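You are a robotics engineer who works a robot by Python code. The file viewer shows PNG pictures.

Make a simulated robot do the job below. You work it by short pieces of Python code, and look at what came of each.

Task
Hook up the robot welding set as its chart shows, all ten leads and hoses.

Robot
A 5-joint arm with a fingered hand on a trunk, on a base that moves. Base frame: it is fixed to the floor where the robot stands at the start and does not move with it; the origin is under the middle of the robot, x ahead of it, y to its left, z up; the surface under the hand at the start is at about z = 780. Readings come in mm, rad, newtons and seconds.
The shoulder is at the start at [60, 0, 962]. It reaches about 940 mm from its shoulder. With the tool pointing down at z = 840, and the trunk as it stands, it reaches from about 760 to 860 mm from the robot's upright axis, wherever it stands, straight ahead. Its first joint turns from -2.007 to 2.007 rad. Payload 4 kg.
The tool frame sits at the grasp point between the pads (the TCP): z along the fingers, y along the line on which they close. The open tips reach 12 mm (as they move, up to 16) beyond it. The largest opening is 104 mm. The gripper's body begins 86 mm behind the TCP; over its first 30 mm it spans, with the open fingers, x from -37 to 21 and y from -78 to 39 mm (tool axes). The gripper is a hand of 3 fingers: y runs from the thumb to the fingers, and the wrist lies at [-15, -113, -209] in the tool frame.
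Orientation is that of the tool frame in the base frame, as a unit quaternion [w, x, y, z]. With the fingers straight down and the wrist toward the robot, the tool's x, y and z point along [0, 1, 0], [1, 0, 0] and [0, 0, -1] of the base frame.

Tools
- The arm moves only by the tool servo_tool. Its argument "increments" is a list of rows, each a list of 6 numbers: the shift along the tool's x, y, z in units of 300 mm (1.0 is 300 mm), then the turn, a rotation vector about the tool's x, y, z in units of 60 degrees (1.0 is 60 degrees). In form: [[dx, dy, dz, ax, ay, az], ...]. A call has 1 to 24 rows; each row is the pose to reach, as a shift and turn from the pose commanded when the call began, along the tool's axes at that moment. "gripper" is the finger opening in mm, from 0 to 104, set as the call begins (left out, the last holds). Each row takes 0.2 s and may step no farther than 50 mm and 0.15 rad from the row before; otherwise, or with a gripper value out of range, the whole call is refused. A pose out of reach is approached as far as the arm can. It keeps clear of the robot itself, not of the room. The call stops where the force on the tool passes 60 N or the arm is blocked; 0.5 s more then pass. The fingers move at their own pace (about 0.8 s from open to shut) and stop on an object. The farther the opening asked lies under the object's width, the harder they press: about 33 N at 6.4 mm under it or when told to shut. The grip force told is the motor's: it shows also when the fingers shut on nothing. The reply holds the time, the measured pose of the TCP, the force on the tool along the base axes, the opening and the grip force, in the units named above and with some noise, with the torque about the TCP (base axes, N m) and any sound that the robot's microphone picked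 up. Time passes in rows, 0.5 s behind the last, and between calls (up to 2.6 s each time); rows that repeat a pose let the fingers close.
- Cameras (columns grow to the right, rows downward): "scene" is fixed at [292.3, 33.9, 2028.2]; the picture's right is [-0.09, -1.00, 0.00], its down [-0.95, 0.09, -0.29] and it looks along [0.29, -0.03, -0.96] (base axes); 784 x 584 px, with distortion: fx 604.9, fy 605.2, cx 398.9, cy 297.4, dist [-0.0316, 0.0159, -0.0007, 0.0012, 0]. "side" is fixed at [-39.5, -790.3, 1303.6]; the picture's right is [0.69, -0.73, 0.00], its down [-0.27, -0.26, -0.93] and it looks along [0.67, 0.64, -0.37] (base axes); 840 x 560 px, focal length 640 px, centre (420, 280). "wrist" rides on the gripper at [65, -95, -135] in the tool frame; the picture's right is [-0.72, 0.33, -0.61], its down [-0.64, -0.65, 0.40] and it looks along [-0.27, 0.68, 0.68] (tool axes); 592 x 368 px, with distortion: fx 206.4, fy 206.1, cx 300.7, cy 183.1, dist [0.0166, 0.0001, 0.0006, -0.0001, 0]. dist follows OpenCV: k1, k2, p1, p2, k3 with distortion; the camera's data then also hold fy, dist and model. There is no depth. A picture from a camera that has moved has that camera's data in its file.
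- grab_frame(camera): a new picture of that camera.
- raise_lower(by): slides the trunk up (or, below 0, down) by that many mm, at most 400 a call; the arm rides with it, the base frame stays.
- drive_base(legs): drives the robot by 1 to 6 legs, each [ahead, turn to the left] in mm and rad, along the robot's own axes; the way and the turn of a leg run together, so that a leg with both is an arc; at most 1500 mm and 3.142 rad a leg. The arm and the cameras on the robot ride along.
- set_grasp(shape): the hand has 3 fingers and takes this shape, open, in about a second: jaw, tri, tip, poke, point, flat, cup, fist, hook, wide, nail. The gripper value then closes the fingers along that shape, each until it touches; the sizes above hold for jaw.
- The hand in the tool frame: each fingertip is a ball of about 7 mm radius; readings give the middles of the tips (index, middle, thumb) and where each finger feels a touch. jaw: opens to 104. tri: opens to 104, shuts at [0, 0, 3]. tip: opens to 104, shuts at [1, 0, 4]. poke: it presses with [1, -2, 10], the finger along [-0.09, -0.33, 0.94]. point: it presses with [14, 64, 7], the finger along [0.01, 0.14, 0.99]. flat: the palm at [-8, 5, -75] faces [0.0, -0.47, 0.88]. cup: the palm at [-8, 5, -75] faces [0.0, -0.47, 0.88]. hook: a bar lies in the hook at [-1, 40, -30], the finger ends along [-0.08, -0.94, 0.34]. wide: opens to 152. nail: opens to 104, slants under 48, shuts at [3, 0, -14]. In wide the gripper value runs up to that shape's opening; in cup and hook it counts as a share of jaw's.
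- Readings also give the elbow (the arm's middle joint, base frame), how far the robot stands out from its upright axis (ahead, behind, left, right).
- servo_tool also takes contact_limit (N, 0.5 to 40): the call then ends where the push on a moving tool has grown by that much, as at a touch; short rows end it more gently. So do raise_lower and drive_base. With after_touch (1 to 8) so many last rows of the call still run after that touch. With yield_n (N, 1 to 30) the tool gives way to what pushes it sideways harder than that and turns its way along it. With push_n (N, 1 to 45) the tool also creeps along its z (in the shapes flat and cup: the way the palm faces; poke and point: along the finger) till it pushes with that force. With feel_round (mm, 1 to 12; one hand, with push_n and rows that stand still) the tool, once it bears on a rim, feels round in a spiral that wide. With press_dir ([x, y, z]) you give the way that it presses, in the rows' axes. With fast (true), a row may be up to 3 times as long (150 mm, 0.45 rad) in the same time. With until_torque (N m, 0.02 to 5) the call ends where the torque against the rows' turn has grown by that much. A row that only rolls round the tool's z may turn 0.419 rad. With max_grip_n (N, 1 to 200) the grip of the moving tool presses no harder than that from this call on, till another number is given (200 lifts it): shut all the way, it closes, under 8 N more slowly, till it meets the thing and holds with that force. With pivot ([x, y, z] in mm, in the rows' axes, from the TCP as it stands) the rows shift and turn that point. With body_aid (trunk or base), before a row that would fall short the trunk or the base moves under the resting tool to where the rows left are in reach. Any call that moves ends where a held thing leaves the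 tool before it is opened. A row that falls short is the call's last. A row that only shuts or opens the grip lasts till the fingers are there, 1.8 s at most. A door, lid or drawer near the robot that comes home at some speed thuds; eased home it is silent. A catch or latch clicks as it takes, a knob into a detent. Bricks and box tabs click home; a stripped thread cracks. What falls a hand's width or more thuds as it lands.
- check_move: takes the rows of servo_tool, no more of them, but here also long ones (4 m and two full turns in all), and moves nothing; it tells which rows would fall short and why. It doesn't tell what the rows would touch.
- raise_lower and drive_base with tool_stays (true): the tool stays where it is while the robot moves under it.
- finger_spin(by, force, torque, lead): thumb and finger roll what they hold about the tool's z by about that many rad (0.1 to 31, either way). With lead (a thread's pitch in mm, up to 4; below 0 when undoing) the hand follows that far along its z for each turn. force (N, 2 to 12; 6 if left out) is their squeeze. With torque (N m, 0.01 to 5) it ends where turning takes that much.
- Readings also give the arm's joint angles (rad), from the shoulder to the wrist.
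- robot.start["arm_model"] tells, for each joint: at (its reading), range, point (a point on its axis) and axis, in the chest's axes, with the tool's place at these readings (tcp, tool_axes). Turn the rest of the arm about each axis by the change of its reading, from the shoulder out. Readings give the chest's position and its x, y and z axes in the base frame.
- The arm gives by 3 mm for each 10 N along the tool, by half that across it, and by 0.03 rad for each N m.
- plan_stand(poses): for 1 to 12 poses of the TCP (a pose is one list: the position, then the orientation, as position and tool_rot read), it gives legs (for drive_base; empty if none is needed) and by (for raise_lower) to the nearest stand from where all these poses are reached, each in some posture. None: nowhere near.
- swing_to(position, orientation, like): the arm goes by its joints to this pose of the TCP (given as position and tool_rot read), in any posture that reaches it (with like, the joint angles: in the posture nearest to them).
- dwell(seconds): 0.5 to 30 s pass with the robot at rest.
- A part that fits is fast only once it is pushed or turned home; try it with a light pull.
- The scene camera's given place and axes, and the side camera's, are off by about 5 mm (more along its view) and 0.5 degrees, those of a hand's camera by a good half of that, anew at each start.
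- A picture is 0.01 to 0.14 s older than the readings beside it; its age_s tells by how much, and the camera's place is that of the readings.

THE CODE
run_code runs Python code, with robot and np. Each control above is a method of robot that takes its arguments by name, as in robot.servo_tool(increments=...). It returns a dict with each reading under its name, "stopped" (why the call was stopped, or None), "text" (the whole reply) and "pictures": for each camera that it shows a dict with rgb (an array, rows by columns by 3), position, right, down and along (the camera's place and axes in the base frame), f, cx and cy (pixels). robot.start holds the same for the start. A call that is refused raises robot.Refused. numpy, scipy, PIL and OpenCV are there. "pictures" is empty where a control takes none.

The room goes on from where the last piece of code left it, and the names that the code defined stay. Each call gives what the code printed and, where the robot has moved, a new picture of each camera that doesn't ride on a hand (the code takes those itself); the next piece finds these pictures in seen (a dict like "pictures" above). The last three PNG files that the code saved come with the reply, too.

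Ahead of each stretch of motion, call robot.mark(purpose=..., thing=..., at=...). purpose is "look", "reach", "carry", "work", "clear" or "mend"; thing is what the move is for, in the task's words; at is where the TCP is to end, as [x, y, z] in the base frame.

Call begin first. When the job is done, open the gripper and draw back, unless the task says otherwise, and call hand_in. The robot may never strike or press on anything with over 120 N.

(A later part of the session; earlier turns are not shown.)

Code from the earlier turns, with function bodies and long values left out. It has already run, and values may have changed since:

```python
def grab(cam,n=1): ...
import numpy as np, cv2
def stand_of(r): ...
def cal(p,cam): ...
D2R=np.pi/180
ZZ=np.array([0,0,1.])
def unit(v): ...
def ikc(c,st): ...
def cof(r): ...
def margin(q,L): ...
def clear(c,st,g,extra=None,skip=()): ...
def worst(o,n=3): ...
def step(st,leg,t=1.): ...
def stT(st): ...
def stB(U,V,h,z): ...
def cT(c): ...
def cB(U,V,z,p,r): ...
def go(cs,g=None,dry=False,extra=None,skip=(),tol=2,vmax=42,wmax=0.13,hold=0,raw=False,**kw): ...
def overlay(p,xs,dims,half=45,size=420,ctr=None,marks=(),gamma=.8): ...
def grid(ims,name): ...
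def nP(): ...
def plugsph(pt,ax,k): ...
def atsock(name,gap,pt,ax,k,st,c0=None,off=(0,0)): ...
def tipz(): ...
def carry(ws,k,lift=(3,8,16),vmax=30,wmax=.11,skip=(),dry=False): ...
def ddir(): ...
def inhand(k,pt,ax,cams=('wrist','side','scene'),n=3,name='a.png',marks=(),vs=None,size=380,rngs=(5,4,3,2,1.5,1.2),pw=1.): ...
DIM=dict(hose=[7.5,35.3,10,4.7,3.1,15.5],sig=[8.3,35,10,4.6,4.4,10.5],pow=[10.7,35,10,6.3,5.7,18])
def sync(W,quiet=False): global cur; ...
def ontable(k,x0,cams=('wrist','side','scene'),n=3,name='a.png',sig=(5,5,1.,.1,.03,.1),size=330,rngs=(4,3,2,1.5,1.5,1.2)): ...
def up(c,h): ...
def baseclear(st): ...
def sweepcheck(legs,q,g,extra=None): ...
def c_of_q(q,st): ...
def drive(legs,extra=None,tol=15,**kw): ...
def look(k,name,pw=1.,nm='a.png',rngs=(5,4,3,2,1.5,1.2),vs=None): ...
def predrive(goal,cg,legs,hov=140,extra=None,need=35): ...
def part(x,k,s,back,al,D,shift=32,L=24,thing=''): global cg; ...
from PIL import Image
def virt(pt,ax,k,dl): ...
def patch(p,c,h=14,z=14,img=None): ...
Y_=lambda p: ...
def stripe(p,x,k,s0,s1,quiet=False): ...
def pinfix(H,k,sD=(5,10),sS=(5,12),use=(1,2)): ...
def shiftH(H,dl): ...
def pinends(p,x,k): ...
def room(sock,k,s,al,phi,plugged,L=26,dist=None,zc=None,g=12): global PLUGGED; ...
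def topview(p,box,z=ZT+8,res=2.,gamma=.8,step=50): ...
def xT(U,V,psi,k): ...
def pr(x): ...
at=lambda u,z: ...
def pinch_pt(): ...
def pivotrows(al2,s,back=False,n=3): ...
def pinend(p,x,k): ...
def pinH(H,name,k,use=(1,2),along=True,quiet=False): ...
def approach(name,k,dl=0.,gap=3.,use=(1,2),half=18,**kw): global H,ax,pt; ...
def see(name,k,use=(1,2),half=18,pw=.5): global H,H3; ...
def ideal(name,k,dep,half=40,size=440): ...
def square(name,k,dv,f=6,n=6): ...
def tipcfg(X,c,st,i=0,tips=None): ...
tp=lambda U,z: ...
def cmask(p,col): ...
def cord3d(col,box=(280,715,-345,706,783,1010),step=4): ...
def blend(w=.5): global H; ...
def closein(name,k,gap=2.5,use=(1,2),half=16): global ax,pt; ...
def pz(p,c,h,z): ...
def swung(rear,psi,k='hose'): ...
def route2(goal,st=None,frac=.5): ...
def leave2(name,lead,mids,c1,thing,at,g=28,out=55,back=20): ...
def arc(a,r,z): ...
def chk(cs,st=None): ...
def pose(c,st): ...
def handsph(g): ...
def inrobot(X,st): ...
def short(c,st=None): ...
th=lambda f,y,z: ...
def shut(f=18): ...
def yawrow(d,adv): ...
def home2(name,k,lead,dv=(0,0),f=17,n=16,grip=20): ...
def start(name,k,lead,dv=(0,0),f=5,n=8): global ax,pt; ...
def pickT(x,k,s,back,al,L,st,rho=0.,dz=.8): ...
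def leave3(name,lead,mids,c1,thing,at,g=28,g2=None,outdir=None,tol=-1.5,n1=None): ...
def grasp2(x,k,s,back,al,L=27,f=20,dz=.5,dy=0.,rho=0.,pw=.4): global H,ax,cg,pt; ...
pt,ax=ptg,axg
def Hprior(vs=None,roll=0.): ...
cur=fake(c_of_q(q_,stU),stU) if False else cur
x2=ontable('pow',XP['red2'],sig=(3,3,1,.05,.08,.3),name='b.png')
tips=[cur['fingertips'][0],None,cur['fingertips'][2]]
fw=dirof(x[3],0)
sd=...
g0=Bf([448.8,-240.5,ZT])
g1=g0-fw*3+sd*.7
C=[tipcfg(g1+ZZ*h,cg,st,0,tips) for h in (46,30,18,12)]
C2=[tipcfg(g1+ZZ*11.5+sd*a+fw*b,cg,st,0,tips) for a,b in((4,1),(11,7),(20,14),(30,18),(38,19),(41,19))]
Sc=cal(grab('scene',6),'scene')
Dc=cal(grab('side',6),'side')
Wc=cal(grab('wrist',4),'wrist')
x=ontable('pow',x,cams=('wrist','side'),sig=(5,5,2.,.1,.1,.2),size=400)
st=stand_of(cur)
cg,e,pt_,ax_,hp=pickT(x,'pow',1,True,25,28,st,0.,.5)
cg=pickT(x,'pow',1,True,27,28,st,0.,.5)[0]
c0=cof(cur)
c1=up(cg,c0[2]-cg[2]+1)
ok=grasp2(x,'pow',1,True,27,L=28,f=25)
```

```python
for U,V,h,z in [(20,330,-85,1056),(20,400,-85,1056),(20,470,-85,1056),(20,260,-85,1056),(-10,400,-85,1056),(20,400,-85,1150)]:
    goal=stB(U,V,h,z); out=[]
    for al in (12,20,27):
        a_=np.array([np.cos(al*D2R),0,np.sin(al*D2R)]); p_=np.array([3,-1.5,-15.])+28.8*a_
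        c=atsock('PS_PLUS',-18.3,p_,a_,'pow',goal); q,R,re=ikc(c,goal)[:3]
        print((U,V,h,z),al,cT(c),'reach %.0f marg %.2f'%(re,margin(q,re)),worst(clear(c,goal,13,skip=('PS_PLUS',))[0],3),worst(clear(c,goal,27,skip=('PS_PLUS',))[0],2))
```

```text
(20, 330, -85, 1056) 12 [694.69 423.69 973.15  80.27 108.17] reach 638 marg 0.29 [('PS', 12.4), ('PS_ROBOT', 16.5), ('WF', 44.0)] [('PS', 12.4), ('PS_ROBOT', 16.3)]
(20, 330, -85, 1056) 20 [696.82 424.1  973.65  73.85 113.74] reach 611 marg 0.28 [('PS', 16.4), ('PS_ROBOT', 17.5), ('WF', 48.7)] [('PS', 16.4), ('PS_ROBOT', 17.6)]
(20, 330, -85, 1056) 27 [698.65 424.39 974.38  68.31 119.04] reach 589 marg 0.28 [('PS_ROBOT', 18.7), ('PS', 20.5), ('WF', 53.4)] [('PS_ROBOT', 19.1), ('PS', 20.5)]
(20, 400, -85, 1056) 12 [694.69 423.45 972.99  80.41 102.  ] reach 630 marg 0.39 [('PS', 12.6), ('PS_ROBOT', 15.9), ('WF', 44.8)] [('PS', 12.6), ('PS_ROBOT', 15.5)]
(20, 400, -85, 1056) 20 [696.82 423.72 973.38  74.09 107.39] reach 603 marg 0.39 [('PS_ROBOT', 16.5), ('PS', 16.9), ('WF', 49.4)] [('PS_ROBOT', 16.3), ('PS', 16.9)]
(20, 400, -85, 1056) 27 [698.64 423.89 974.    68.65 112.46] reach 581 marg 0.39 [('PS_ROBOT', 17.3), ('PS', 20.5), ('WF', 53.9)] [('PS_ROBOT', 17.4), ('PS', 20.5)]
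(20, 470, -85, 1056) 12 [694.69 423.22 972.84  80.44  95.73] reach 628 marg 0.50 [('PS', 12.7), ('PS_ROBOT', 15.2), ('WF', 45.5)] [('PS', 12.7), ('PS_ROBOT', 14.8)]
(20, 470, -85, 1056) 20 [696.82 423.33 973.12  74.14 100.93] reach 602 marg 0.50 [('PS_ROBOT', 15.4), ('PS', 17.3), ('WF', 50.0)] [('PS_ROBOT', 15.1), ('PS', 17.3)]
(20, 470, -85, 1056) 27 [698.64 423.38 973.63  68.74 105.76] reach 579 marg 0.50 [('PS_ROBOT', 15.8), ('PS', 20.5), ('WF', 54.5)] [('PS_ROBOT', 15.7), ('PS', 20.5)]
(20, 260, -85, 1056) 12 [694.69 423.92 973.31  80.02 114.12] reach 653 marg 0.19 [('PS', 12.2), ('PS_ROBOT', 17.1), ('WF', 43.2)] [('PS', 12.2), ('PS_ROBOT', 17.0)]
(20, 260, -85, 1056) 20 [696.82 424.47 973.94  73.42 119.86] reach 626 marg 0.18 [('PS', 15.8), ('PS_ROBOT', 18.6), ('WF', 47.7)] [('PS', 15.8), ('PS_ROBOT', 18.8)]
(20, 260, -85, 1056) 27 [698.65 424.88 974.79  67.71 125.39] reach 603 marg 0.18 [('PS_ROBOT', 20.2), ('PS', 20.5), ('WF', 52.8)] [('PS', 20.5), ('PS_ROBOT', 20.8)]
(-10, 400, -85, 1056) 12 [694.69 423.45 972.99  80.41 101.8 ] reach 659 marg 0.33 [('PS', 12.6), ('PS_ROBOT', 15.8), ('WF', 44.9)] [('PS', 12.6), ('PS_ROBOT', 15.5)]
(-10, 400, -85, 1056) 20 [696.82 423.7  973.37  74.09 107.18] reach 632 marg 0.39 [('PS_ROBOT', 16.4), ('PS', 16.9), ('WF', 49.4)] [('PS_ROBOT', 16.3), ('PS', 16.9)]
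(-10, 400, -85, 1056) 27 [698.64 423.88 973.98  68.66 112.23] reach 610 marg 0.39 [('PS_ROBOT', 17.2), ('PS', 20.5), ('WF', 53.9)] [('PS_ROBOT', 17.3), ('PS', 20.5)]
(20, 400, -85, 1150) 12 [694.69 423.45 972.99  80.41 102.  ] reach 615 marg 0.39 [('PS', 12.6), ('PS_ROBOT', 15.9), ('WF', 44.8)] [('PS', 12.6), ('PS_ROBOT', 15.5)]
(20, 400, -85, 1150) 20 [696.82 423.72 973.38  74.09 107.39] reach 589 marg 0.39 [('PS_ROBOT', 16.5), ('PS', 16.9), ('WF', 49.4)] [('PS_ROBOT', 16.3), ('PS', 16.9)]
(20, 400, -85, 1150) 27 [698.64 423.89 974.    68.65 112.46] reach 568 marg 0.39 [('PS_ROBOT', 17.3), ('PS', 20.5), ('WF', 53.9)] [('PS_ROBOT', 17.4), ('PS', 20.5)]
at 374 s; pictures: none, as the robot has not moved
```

```python
st=stand_of(cur); goal=stB(15,310,-86,1056); c0=cof(cur)
ci=atsock('PS_PLUS',12,pt,ax,'pow',goal); print(cT(ci))
cpre=cB(590,405,1012,np.degrees(ci[3]),np.degrees(ci[4])); q=ikc(cpre,goal)[0]; c1=c_of_q(q,st); print(cT(c1),q)
for fr in (.2,.3,.5):
    legs=route2(goal,frac=fr); print(fr,[(round(a),round(np.degrees(b),1)) for a,b in legs]); print(sweepcheck(legs,q,13,plugsph(pt,ax,'pow')))
    s_=st
    for l in legs:
        for t in (.5,1.): print('   ',stT(step(s_,l,t)),baseclear(step(s_,l,t)))
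        s_=step(s_,l)
ws=[cB(465,-252,850,130,-134),cB(470,-235,925,115,-95),cB(490,-195,985,95,-5),cB(515,-155,1008,78,80),c1]
carry(ws,'pow',vmax=32,wmax=.14,dry=True)
```

```text
[668.01 424.92 974.67  66.71 120.34]
[ 536.31 -129.07 1011.92   66.72  120.34] [-1.73  0.33  1.78  0.63  2.1 ]
0.2 [(-128, np.float64(-25.3)), (-512, np.float64(15.0))]
drive [[-127.92, -0.44], [-511.68, 0.26]] -> [  15.   310.   -86.  1055.9] legs clear 342 maxU 20 [('PS_ROBOT', 71.4), ('WF', 81.5), ('PS', 84.0)] tcp [[564.0, -256.0, 1012.0], [590.0, 405.0, 1012.0]]
(np.float64(71.4057016381749), np.float64(342.2680976351509), np.float64(19.752062404851962))
    [ -21.15 -262.9   -88.29 1055.9 ] 351.35358980003514
    [ -15.99 -199.28 -100.97 1055.9 ] 354.1822828515623
    [  16.15   54.35  -93.48 1055.9 ] 454.9368497268809
    [  15.   310.   -86.  1055.9] 467.1723450719231
0.3 [(-192, np.float64(-26.4)), (-448, np.float64(16.0))]
drive [[-192.11, -0.46], [-448.27, 0.28]] -> [  15.   310.   -86.  1055.9] legs clear 342 maxU 19 [('PS_ROBOT', 71.4), ('WF', 82.3), ('PS', 84.2)] tcp [[563.0, -203.0, 1012.0], [590.0, 405.0, 1012.0]]
(np.float64(71.40570163817486), np.float64(342.2680976351509), np.float64(18.910261118178546))
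    [ -25.2  -231.14  -88.81 1055.9 ] 357.89394746003467
    [ -16.17 -135.72 -102.   1055.9 ] 373.1358706097828
    [  15.     86.05  -94.   1055.9 ] 479.1459894978226
    [  15.   310.   -86.  1055.9] 467.1723450719231
0.5 [(-321, np.float64(-28.5)), (-321, np.float64(18.1))]
drive [[-320.98, -0.5], [-320.98, 0.32]] -> [  15.   310.   -86.  1055.9] legs clear 342 maxU 17 [('PS_ROBOT', 71.4), ('WF', 83.6), ('PS', 83.7)] tcp [[563.0, -97.0, 1012.0], [590.0, 405.0, 1012.0]]
(np.float64(71.40570163817478), np.float64(342.2680976351509), np.float64(17.437054038638788))
    [ -32.46 -167.31  -89.85 1055.9 ] 378.12013854010974
    [ -13.06   -8.42 -104.07 1055.9 ] 434.4651452861354
    [  13.55  149.68  -95.04 1055.9 ] 529.6195654414787
    [  15.   310.   -86.  1055.9] 467.1723450719231
rows 39 clear [('table', 3.0), ('tips', 6.1), ('RB_JIG', 20.8), ('RB_BUS', 50.4)] margin 0.23
at 374 s; pictures: none, as the robot has not moved
```

```python
goal=stB(-25,370,-91,1056)
ci=atsock('PS_PLUS',12,pt,ax,'pow',goal); print(cT(ci))
cpre=cB(585,405,1012,np.degrees(ci[3]),np.degrees(ci[4])); q=ikc(cpre,goal)[0]; c1=c_of_q(q,st); print(cT(c1),q)
legs=route2(goal,frac=.5); print([(round(a),round(np.degrees(b),1)) for a,b in legs]); print(sweepcheck(legs,q,13,plugsph(pt,ax,'pow')))
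ws=[cB(465,-252,850,130,-134),cB(474,-232,925,115,-95),cB(500,-190,985,95,-5),cB(535,-145,1008,78,78),c1]
robot.mark(purpose='carry',thing='red plug to Power Source PLUS',at=ci[:3].tolist())
carry(ws,'pow',vmax=32,wmax=.14)
H=inhand('pow',pt,ax,pw=.5); print(H[0],H[1],np.degrees(np.arcsin(H[1][2])),cur['fingertips'])
```

```text
[668.01 424.41 974.25  67.18 113.93]
[ 566.7  -130.59 1011.92   67.18  113.93] [-1.7   0.41  1.65  0.68  1.99]
[(-350, np.float64(-18.9)), (-350, np.float64(3.6))]
drive [[-349.72, -0.33], [-349.72, 0.06]] -> [ -25.   370.   -91.  1055.9] legs clear 342 maxU -12 [('PS_ROBOT', 73.7), ('PS', 93.3), ('WF', 97.7)] tcp [[569.0, 18.0, 1012.0], [585.0, 405.0, 1012.0]]
(np.float64(73.66120388048839), np.float64(342.2680976351509), np.float64(-12.21364246523724))
rows 39 clear [('table', 3.0), ('tips', 6.1), ('RB_JIG', 20.8), ('RB_BUS', 50.4)] margin 0.25
t 378.8 stop None c [ 495.99 -197.83  971.8    98.57  -21.44] st [ -12.02 -326.06  -75.62 1055.8 ] F [-0.73  0.56  0.2 ] g 11.6 24.3 
    touch : [[2.6, 9.9, -12.7], None, [1.7, -10.6, -11.7]]
    joints allow a turn about the tool's z of : [0.0, 0.0]
t 383.7 stop None c [ 569.76 -131.69 1014.6    66.93  114.16] st [ -12.02 -326.06  -75.62 1055.8 ] F [ 0.08 -0.39 -1.  ] g 11.7 24.8 
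    touch : [[2.7, 9.7, -13.0], None, [1.2, -10.9, -14.6]]
    joints allow a turn about the tool's z of : [0.0, 0.0]
   err [ 3.06 -1.11  2.68 -0.25  0.23]
  fit face [ 595.08 -133.53 1037.56] az 13.2 el 15.3 roll -130 n [148, 0, 54] med 0.46 sd [0.09 0.04 0.23] [0.13 0.53] 
  in hand [ 31.97  -7.85 -10.08] [0.954, -0.135, 0.268] offset y,out [-3.56 -4.04] L 30.7
[ 31.97  -7.85 -10.08] [ 0.95 -0.14  0.27] 15.573937684883486 [[3.0, 14.5, -11.8], [-9.1, -2.6, -58.7], [0.8, -15.8, -16.1]]
at 384 s; pictures: scene, side, a.png
```

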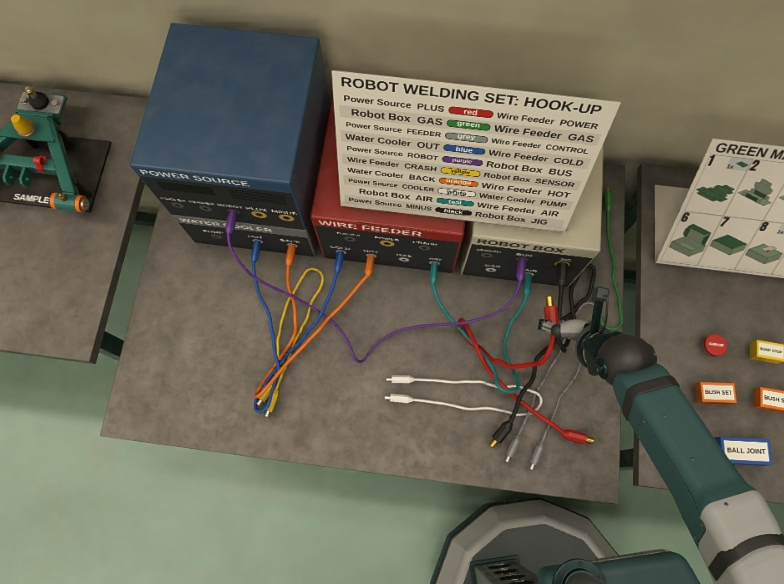

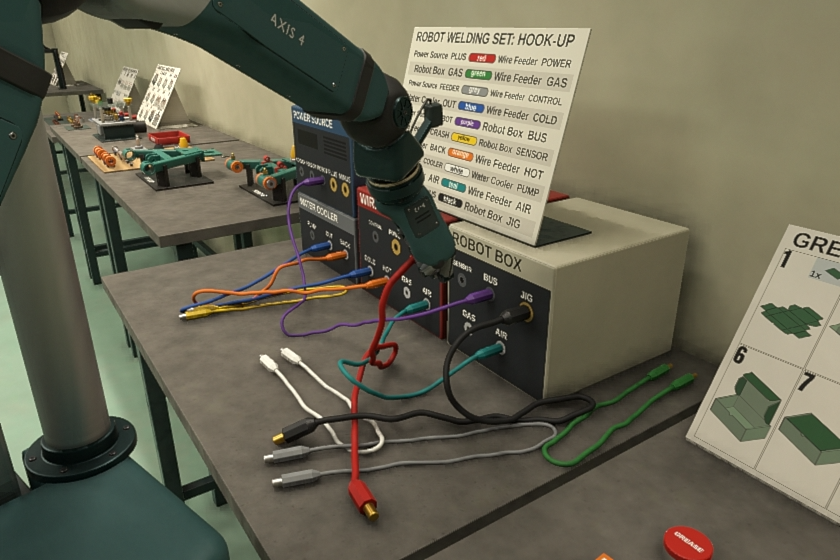

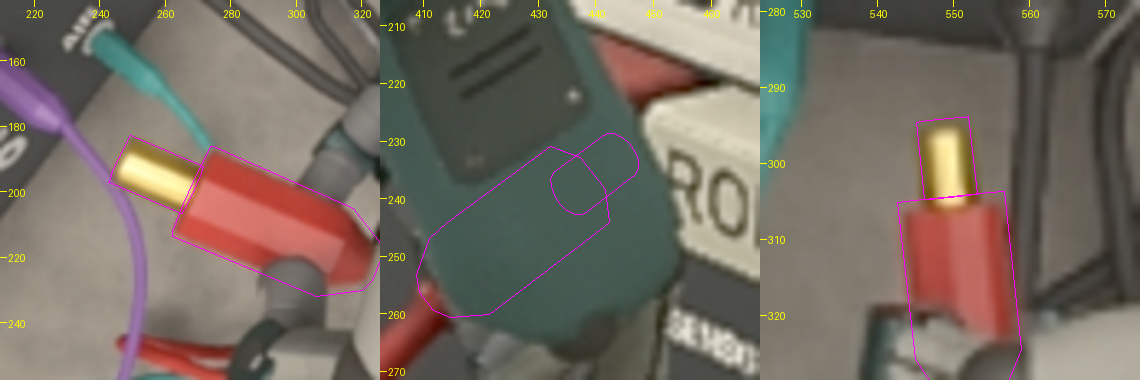

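```python
Sc=cal(grab('scene',6),'scene'); Dc=cal(grab('side',6),'side'); Wc=grab('wrist',4)
def cz(p,box,z,g=.7):
    im=Image.fromarray((255*(np.asarray(p['rgb'])/255.)**g).astype(np.uint8)).crop(box); return im.resize((im.width*z,im.height*z),Image.BICUBIC)
grid([[cz(Sc,(430,290,600,460),4),cz(Dc,(310,250,480,420),4)]],'a.png'); cz(Wc,(0,0,592,368),2).save('b.png')
```

```text
at 384 s; pictures: a.png, b.png
```

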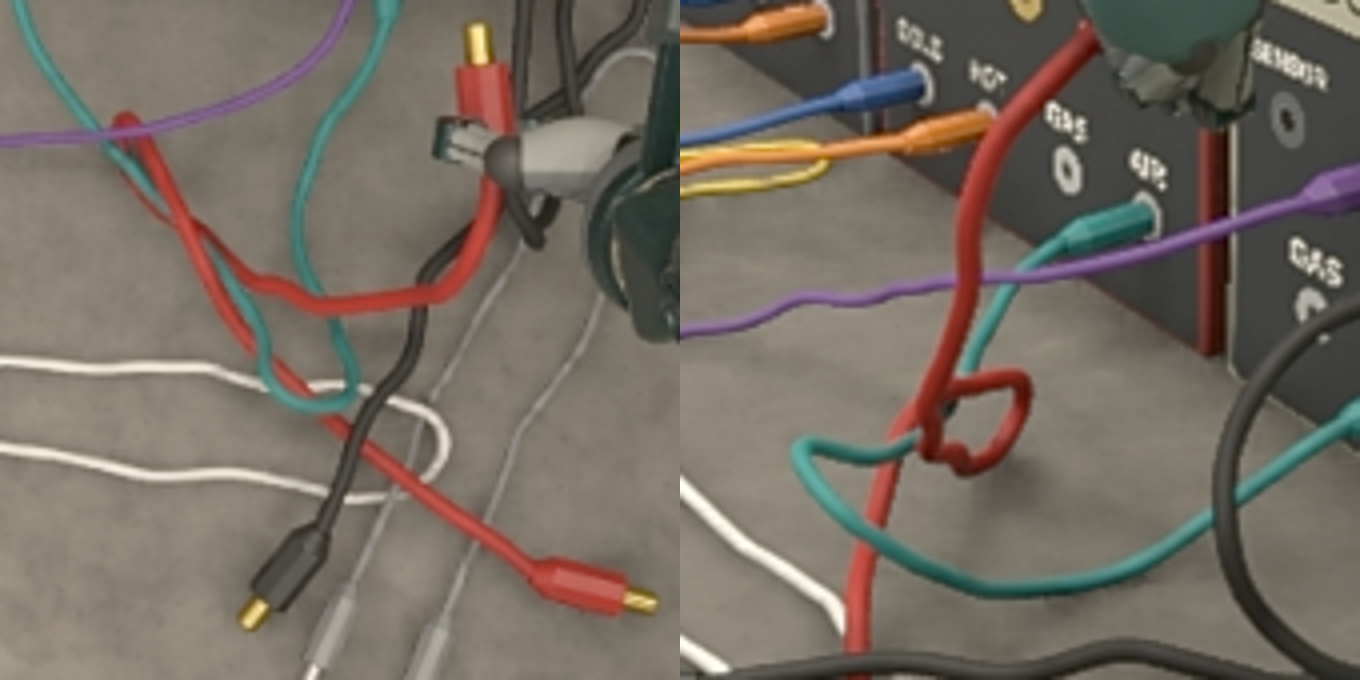

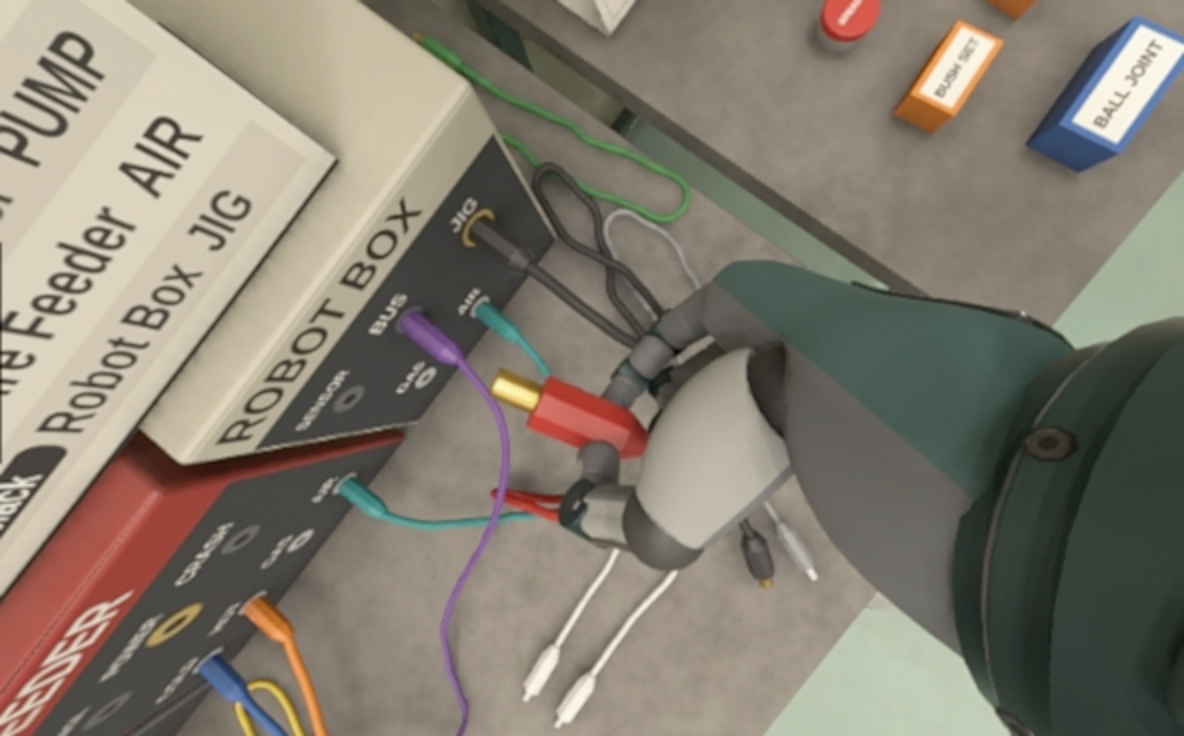

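```python
drive(legs[:1],plugsph(pt,ax,'pow'))
Sc=cal(grab('scene',6),'scene'); Dc=cal(grab('side',6),'side'); Wc=grab('wrist',4)
grid([[cz(Sc,(340,260,600,480),3),cz(Dc,(250,220,470,440),3)]],'a.png'); cz(Wc,(0,0,592,368),2).save('b.png')
```

```text
drive [[-349.72, -0.33]] -> [ -41.79   20.79  -94.57 1055.8 ] legs clear 342 maxU -12 [('RB_BUS', 108.4), ('RB_JIG', 109.1), ('RB', 110.8)] tcp [[572.0, 16.0, 1015.0]]
t 386.1 stop None c [ 567.65   24.13 1014.5    67.21  114.14] st [ -43.15   27.16  -94.47 1056.1 ] F [ 1.21 -0.87 -1.  ] g 11.4 25.1 
    touch : [[1.9, 10.9, -12.9], None, [0.4, -11.2, -12.6]]
at 386 s; pictures: scene, side, a.png, b.png
```

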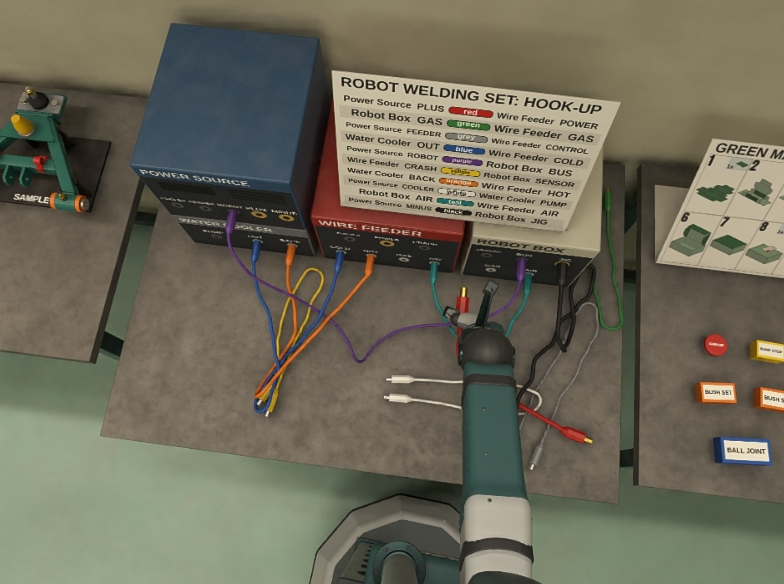

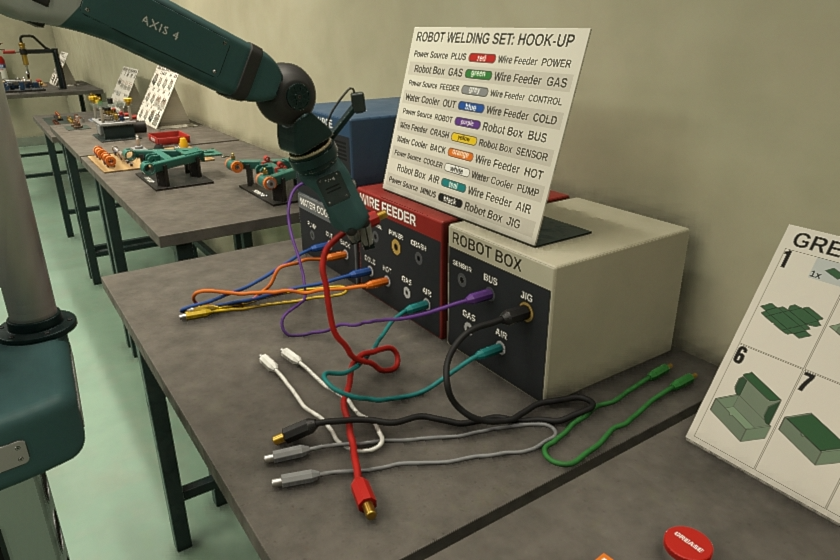

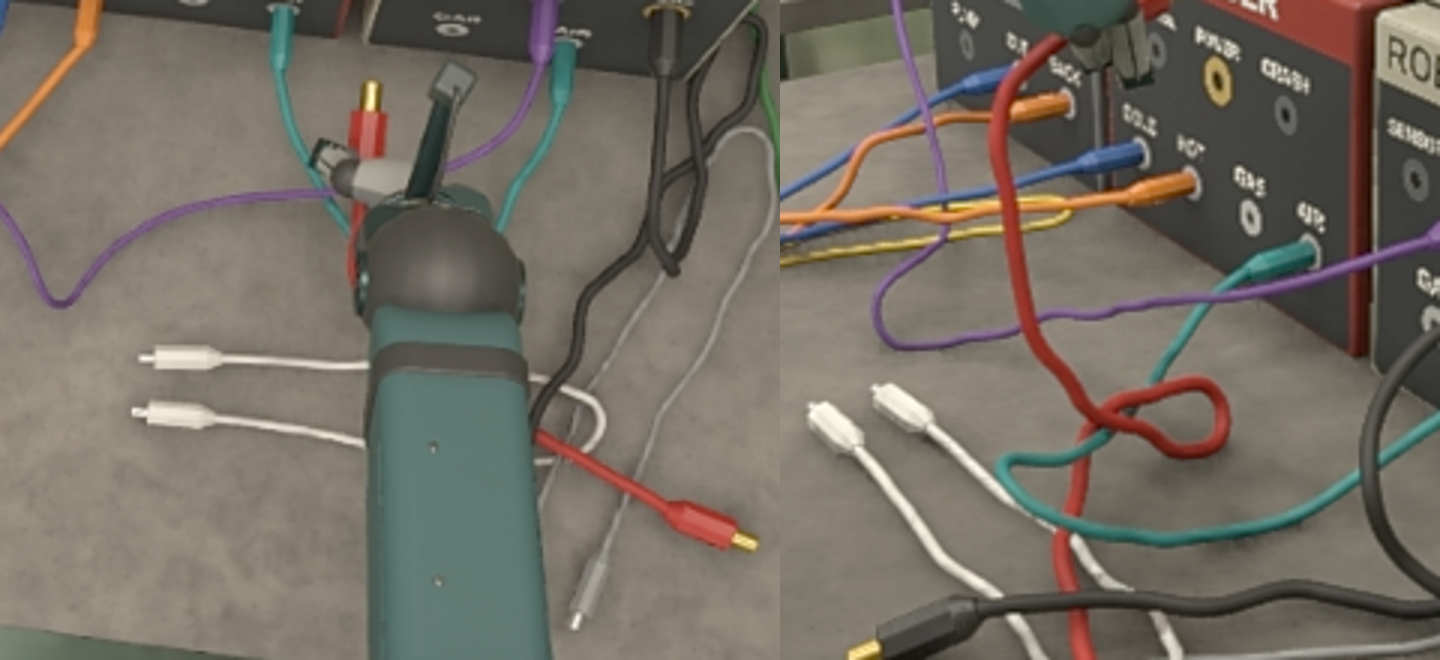

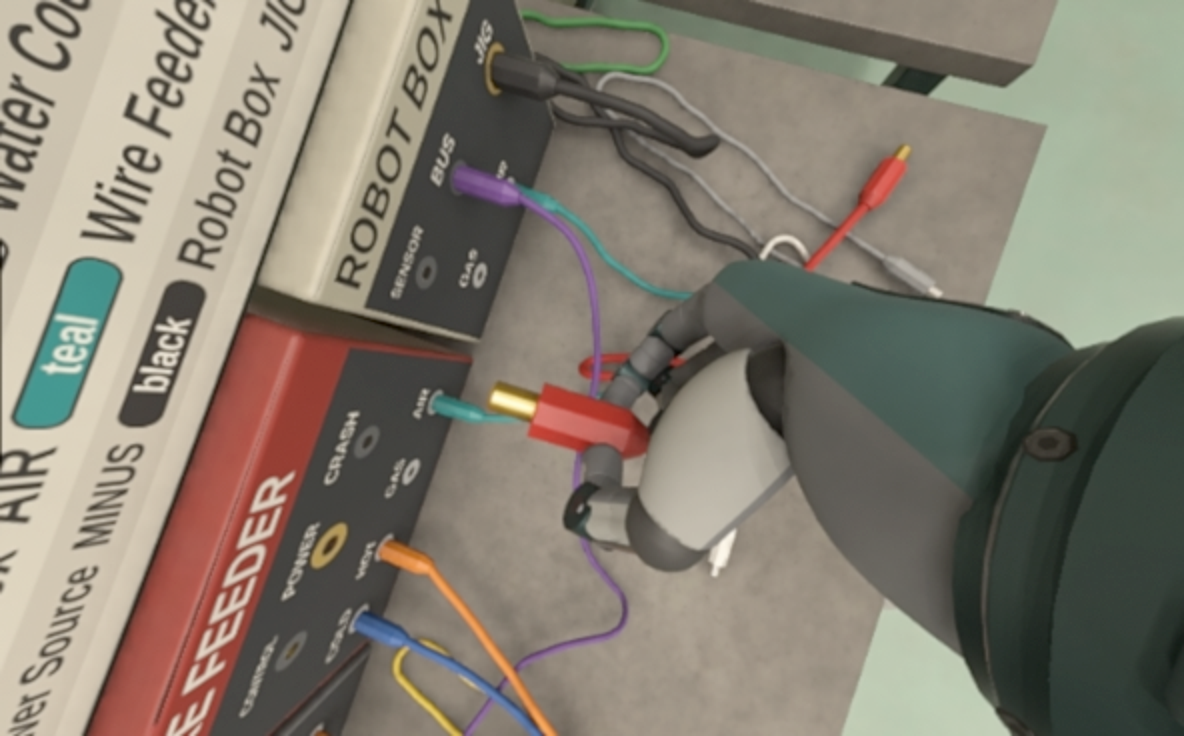

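```python
drive([[345*-1.,3.5*D2R]],plugsph(pt,ax,'pow'))
H=inhand('pow',pt,ax,pw=.4); print(H[0],H[1],np.degrees(np.arcsin(H[1][2])),cur['fingertips'])
```

```text
drive [[-345.0, 0.06]] -> [ -26.78  371.72  -90.97 1056.1 ] legs clear 456 maxU -27 [('PS_ROBOT', 75.0), ('PS', 95.3), ('WF', 100.1)] tcp [[583.0, 406.0, 1015.0]]
t 388.6 stop None c [ 583.42  401.41 1014.4    67.22  113.99] st [ -27.27  368.57  -90.98 1055.6 ] F [ 0.58 -0.8  -2.1 ] g 11.1 24.9 
    touch : [[1.6, 9.8, -12.6], None, [0.0, -10.9, -13.7]]
  fit face [ 609.49  397.09 1031.81] az 12.5 el -12.5 roll -128 n [141, 24, 38] med 1.08 sd [0.15 0.05 0.25] [0.16 0.89] 
  in hand [28.61 -9.53 -1.91] [0.696, 0.005, 0.718] offset y,out [ -7.87 -12.33] L 28.3
[28.61 -9.53 -1.91] [0.7  0.01 0.72] 45.85815166323682 [[2.3, 12.5, -12.3], [-9.1, -2.6, -58.7], [-1.9, -15.1, -15.4]]
at 389 s; pictures: scene, side, a.png
```

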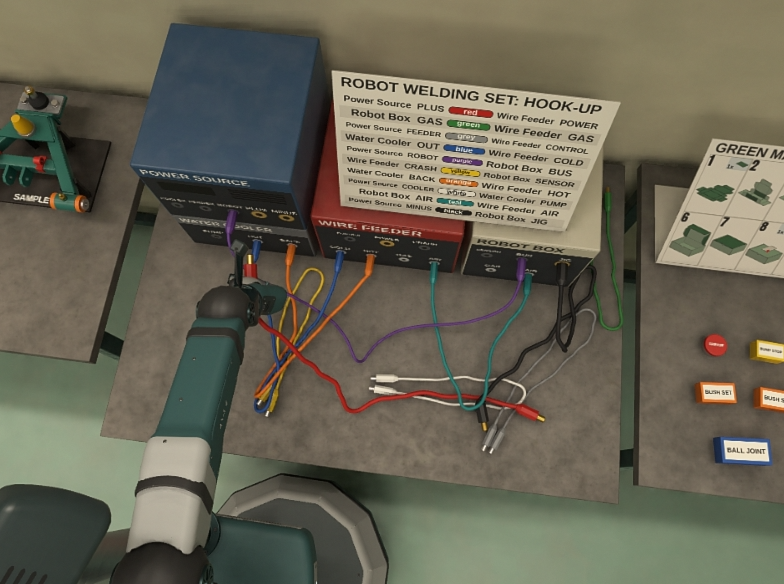

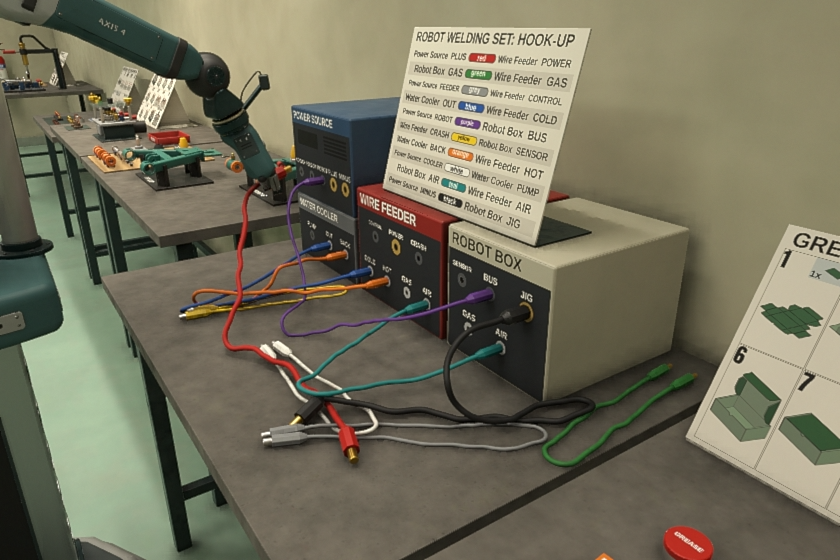

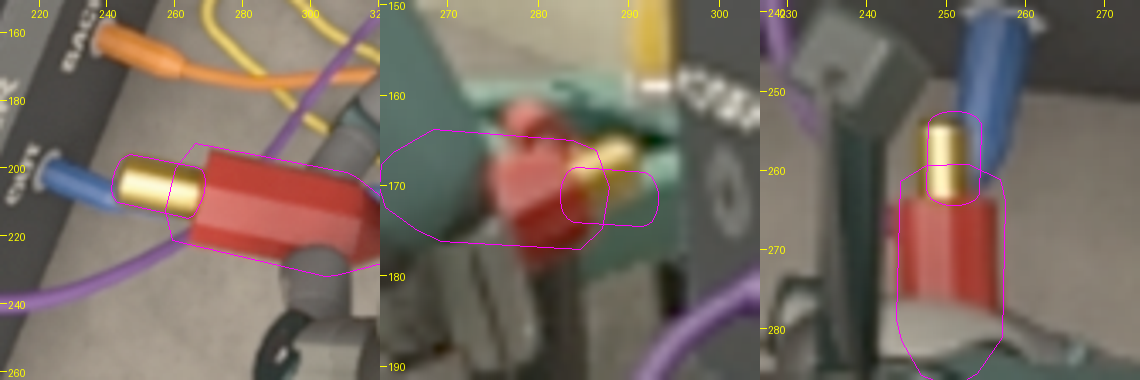

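```python
vs=[(grab('wrist',4),'wrist'),(grab('side',6),'side'),(grab('scene',6),'scene')]; sync(vs[0][0],True)
ims=[]
for al,ty in((5,-.15),(12,-.2),(0,-.25)):
    a_=unit([np.cos(al*D2R),ty,np.sin(al*D2R)]); p_=np.array([1.,-1.5,-14.])+29*a_
    H=inhand('pow',p_,a_,pw=.3,vs=vs,name=None,rngs=(4,3,2,1.5,1.2,1.2)); print(np.degrees(np.arcsin(H[1][2])))
    ims.append([overlay(cal(p,c),[H[2]],[DIM['pow']],size=330) for p,c in vs])
grid(ims,'a.png')
```

```text
fit face [ 608.35  397.27 1032.91] az 9.1 el 14.9 roll -161 n [137, 32, 46] med 0.85 sd [0.1  0.04 0.21] [0.14 0.68] 
  in hand [ 27.93 -10.46  -3.04] [0.883, -0.275, 0.381] offset y,out [-0.68 -1.02] L 31.1
22.370317540027035
  fit face [ 608.29  397.28 1033.1 ] az 9.6 el 11.0 roll -163 n [139, 27, 41] med 0.87 sd [0.12 0.04 0.22] [0.14 0.82] 
  in hand [ 27.94 -10.6   -3.18] [0.869, -0.236, 0.435] offset y,out [-2.13 -2.82] L 30.9
25.785258465872708
  fit face [ 607.23  396.72 1035.17] az 10.5 el 5.9 roll -128 n [150, 23, 48] med 0.70 sd [0.11 0.05 0.21] [0.14 0.77] 
  in hand [ 27.93 -11.61  -5.35] [0.841, -0.191, 0.507] offset y,out [-4.88 -6.95] L 29.6
30.444128121832833
at 392 s; pictures: a.png
```

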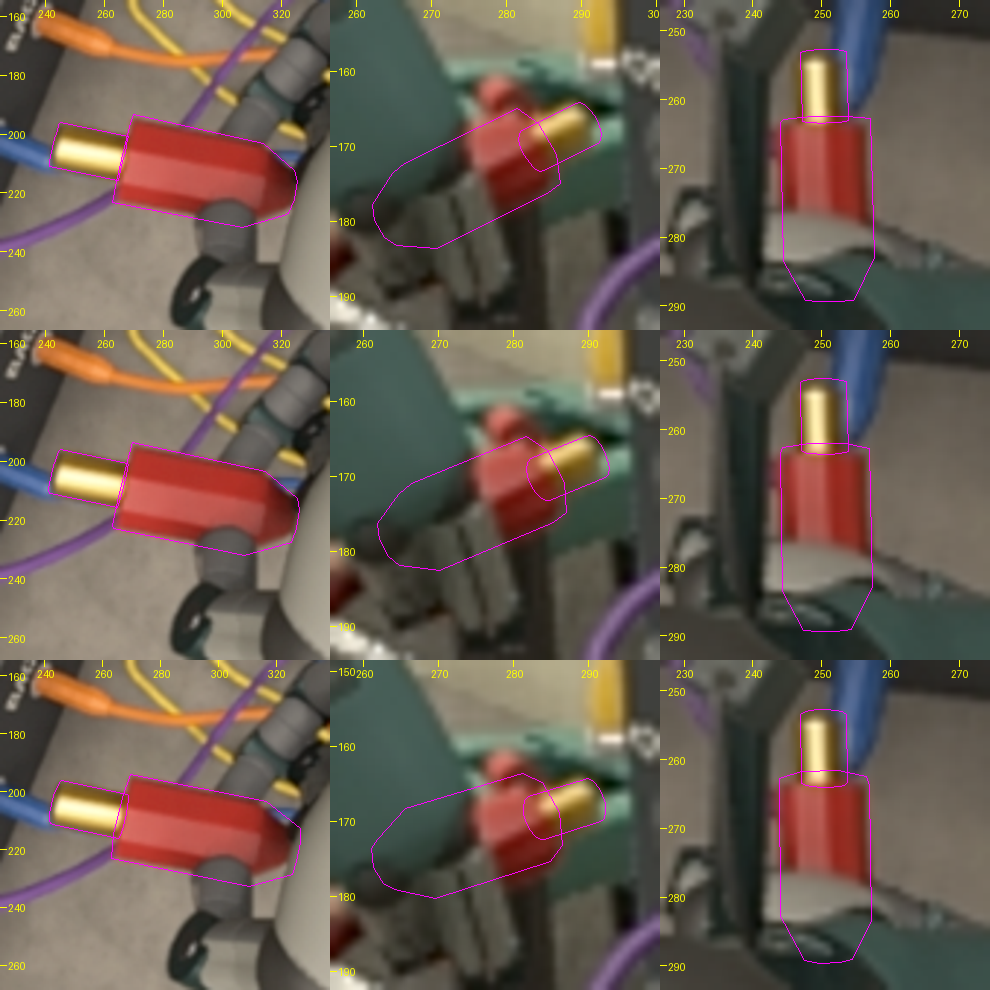

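```python
pt=np.array([27.93,-10.3,-3.04]); ax=unit([0.883,-0.275,0.381]); st=stand_of(cur)
for gp in (14,-18.3):
    ci=atsock('PS_PLUS',gp,pt,ax,'pow',st,c0=cof(cur)); q,R,re=ikc(ci,st)[:3]
    print(cT(ci),re,margin(q,re),worst(clear(ci,st,13,skip=('PS_PLUS',))[0],4))
ci=atsock('PS_PLUS',14,pt,ax,'pow',st,c0=cof(cur)); c0=cof(cur)
mid=(c0+ci)/2; mid[3:]=c0[3:]+(ci-c0)[3:]*.7; mid[:3]-=nP()*8
carry([mid,ci],'pow',lift=(),vmax=16,wmax=.09,skip=('PS_PLUS',),dry=True)
```

```text
[664.67 422.44 973.65  81.95 124.93] 653.3477768422305 0.23292522142108396 [('PS_ROBOT', 19.3), ('PS', 21.0), ('WF', 85.0), ('WC_BACK', 111.3)]
[696.97 422.31 973.65  81.95 124.56] 684.6081471274795 0.07391852872520531 [('PS', 10.6), ('PS_ROBOT', 19.4), ('WF', 58.7), ('WC_BACK', 110.9)]
rows 8 clear [('PS', 12.2), ('PS_ROBOT', 19.4), ('WF', 85.0), ('WC_BACK', 112.0)] margin 0.23
at 392 s; pictures: none, as the robot has not moved
```

```python
for gp in (-18.3,-28,-34):
    c=atsock('PS_PLUS',gp,pt,ax,'pow',st,c0=cof(cur)); print(gp,ikc(c,st)[2],short(c))
for dz in (60,120,180):
    s2=st.copy(); s2[3]+=dz; c=atsock('PS_PLUS',-18.3,pt,ax,'pow',s2,c0=cof(cur)); print(dz,ikc(c,s2)[2])
for dl in (5,10):
    pv,av=virt(pt,ax,'pow',dl); c=atsock('PS_PLUS',-18.3,pv,av,'pow',st,c0=cof(cur)); print(dl,cT(c),ikc(c,st)[2],worst(clear(c,st,13,skip=('PS_PLUS',))[0],2))
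```

```text
-18.3 684.6081471274795 (0.0, False)
-28 694.0140115814812 (0.0, False)
-34 699.8359816141111 (0.0, False)
60 674.3238690389184
120 669.2809915109736
180 669.5979471594935
5 [698.3  425.15 971.18  78.41 128.37] 669.9363599101908 [('PS', 9.2), ('PS_ROBOT', 16.6)]
10 [699.92 428.15 969.04  74.97 132.4 ] 656.3460430795278 [('PS', 11.0), ('PS_ROBOT', 13.9)]
at 392 s; pictures: scene, side
```

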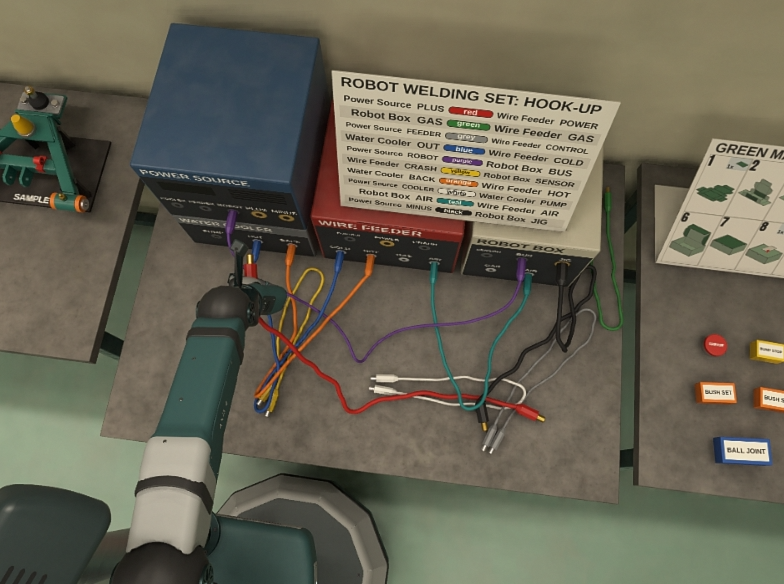

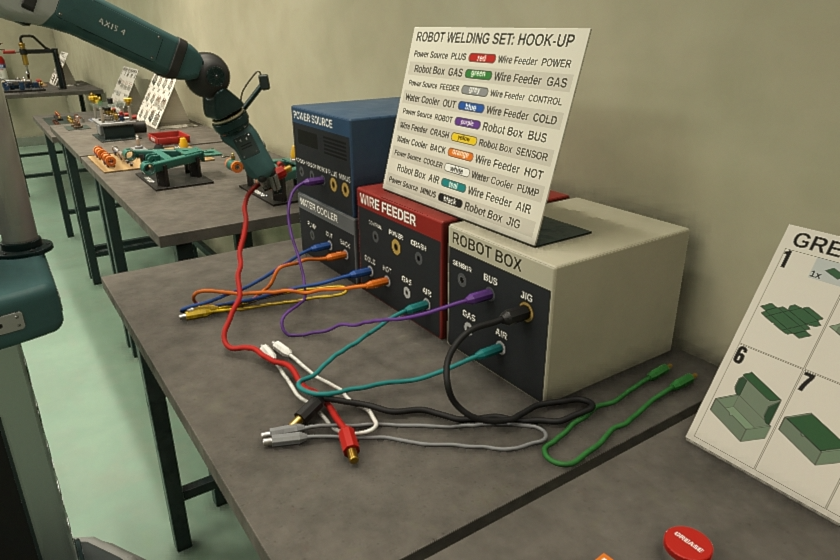

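```python
carry([mid,ci],'pow',lift=(),vmax=16,wmax=.09,skip=('PS_PLUS',))
H3=H=look('pow','PS_PLUS',pw=.6); print(H[0],H[1],cur['fingertips'])
```

```text
rows 8 clear [('PS', 12.2), ('PS_ROBOT', 19.4), ('WF', 85.0), ('WC_BACK', 112.0)] margin 0.23
t 394.8 stop None c [663.86 422.14 973.4   82.15 124.87] st [ -27.2   368.28  -91.09 1055.6 ] F [-0.24 -0.77 -1.8 ] g 11.4 25.8 
    touch : [[3.2, 10.8, -13.0], None, [2.0, -10.5, -13.6]]
    joints allow a turn about the tool's z of : [0.0, 0.0]
   err [-0.81 -0.31 -0.25  0.2  -0.05]
  rings ['PS_FEEDER', 'PS_PLUS', 'PS_MINUS', 'WF_CONTROL'] shift [-0.4   0.88 -0.49] [ 0.01  0.02 -0.01] res 0.34
  fit face [690.55 415.64 984.41] az -0.8 el -6.8 roll -122 n [138, 32, 12] med 0.75 sd [0.08 0.1  0.19] [0.2  0.66] 
  in hand [28.97 -9.29 -2.77] [0.868, -0.188, 0.459] offset y,out [-1.91 -3.2 ] L 30.1
  tip-socket [-14.56   0.31  -3.66] ang [-0.59 -6.76]
[28.97 -9.29 -2.77] [ 0.87 -0.19  0.46] [[2.3, 12.5, -12.3], [-9.1, -2.6, -58.7], [0.9, -16.3, -14.7]]
at 395 s; pictures: scene, side, a.png
```

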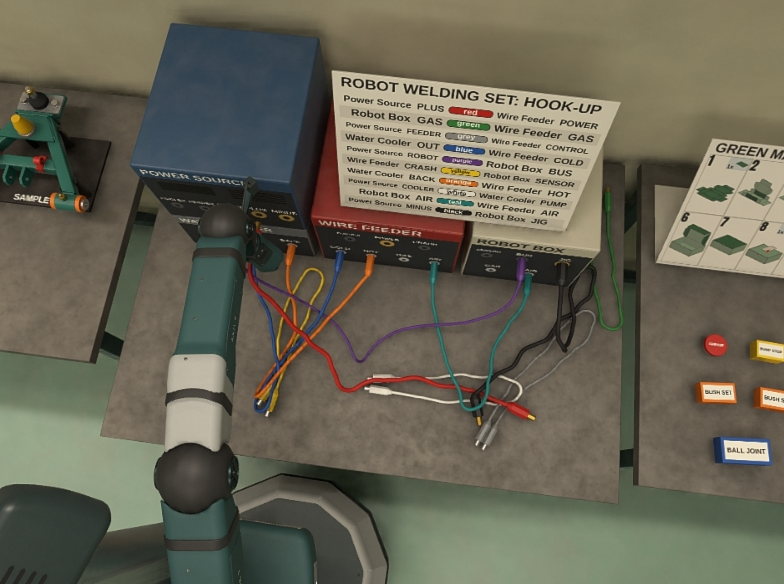

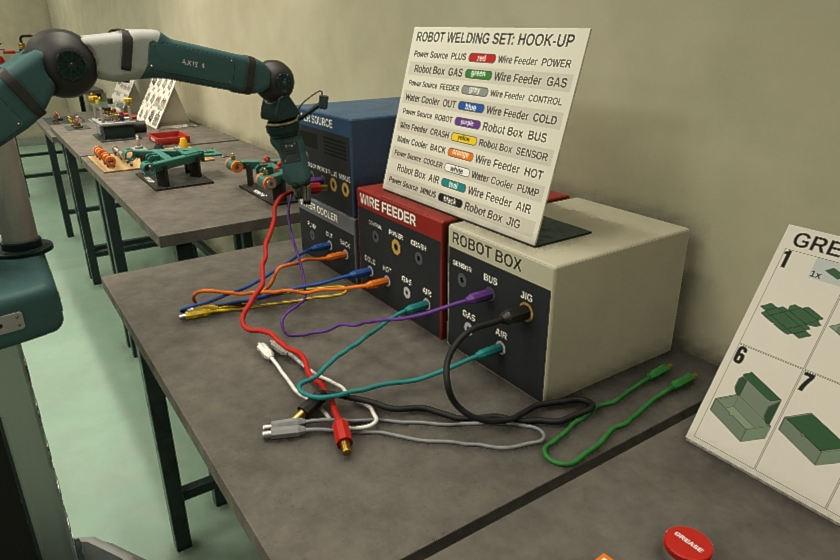

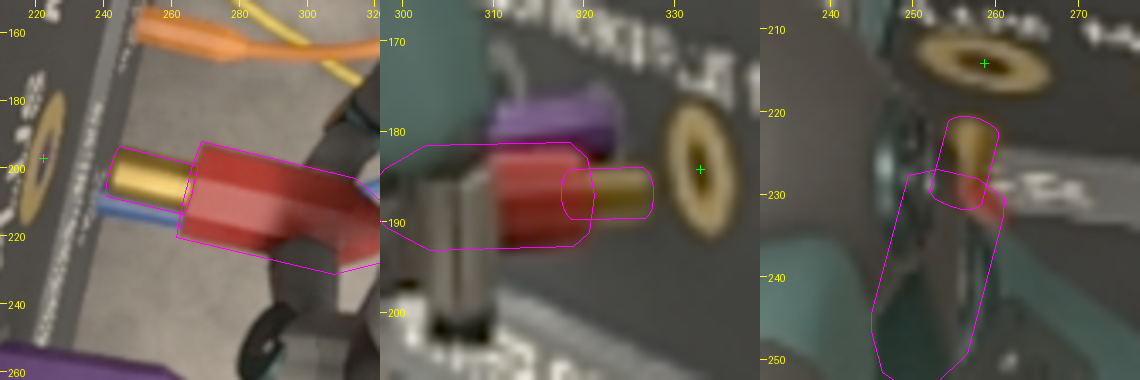

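```python
sync(H[3][0][0],True); H=pinH(H3,'PS_PLUS','pow',use=(1,)); blend(.5)
e=approach('PS_PLUS','pow',0,gap=3,use=(1,),half=22); print(e,H[0],H[1])
```

```text
stripe [ 0.12  0.36  0.05 -0.28 -0.26] th -78
  pin shift [0. 0. 0.]
  pin total shift [-0.03 -0.06 -0.28]
  tip-socket [-14.59   0.25  -3.94] ang [-0.59 -6.76]
rows 4 clear [('PS_ROBOT', 17.8), ('PS', 22.5), ('WF', 77.2), ('WC_BACK', 107.4)] margin 0.23
t 396.3 stop None c [675.37 423.79 972.3   75.38 124.33] st [ -27.26  368.06  -91.09 1055.6 ] F [ 0.09 -0.9  -0.8 ] g 11.4 24.7 
    touch : [[2.3, 10.4, -12.7], None, [0.5, -11.1, -14.1]]
    joints allow a turn about the tool's z of : [0.0, 0.0]
   err [-1.    0.42  0.73  0.17  0.07]
  rings ['PS_FEEDER', 'PS_PLUS', 'PS_MINUS', 'WF_CONTROL'] shift [-0.59  0.26  0.08] [0.01 0.03 0.  ] res 0.14
  fit face [703.21 416.09 986.34] az 0.6 el 2.3 roll -129 n [137, 26, 19] med 0.51 sd [0.09 0.06 0.2 ] [0.17 0.63] 
  in hand [ 30.44 -10.11  -2.62] [0.871, -0.227, 0.436] offset y,out [-1.38 -3.32] L 32.3
  tip-socket [-1.78  1.27  1.15] ang [0.85 2.27]
  stripe [-0.45 -0.22 -0.14 -0.04 -0.01] th -74
  pin shift [-0.01  0.05  0.17]
  pin total shift [-3.21 -0.27 -0.94]
  tip-socket [-4.99  0.99  0.21] ang [0.85 2.27]
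[-4.99  0.99  0.21] [27.58 -8.65 -3.6 ] [ 0.87 -0.23  0.44]
at 396 s; pictures: scene, side, a.png
```

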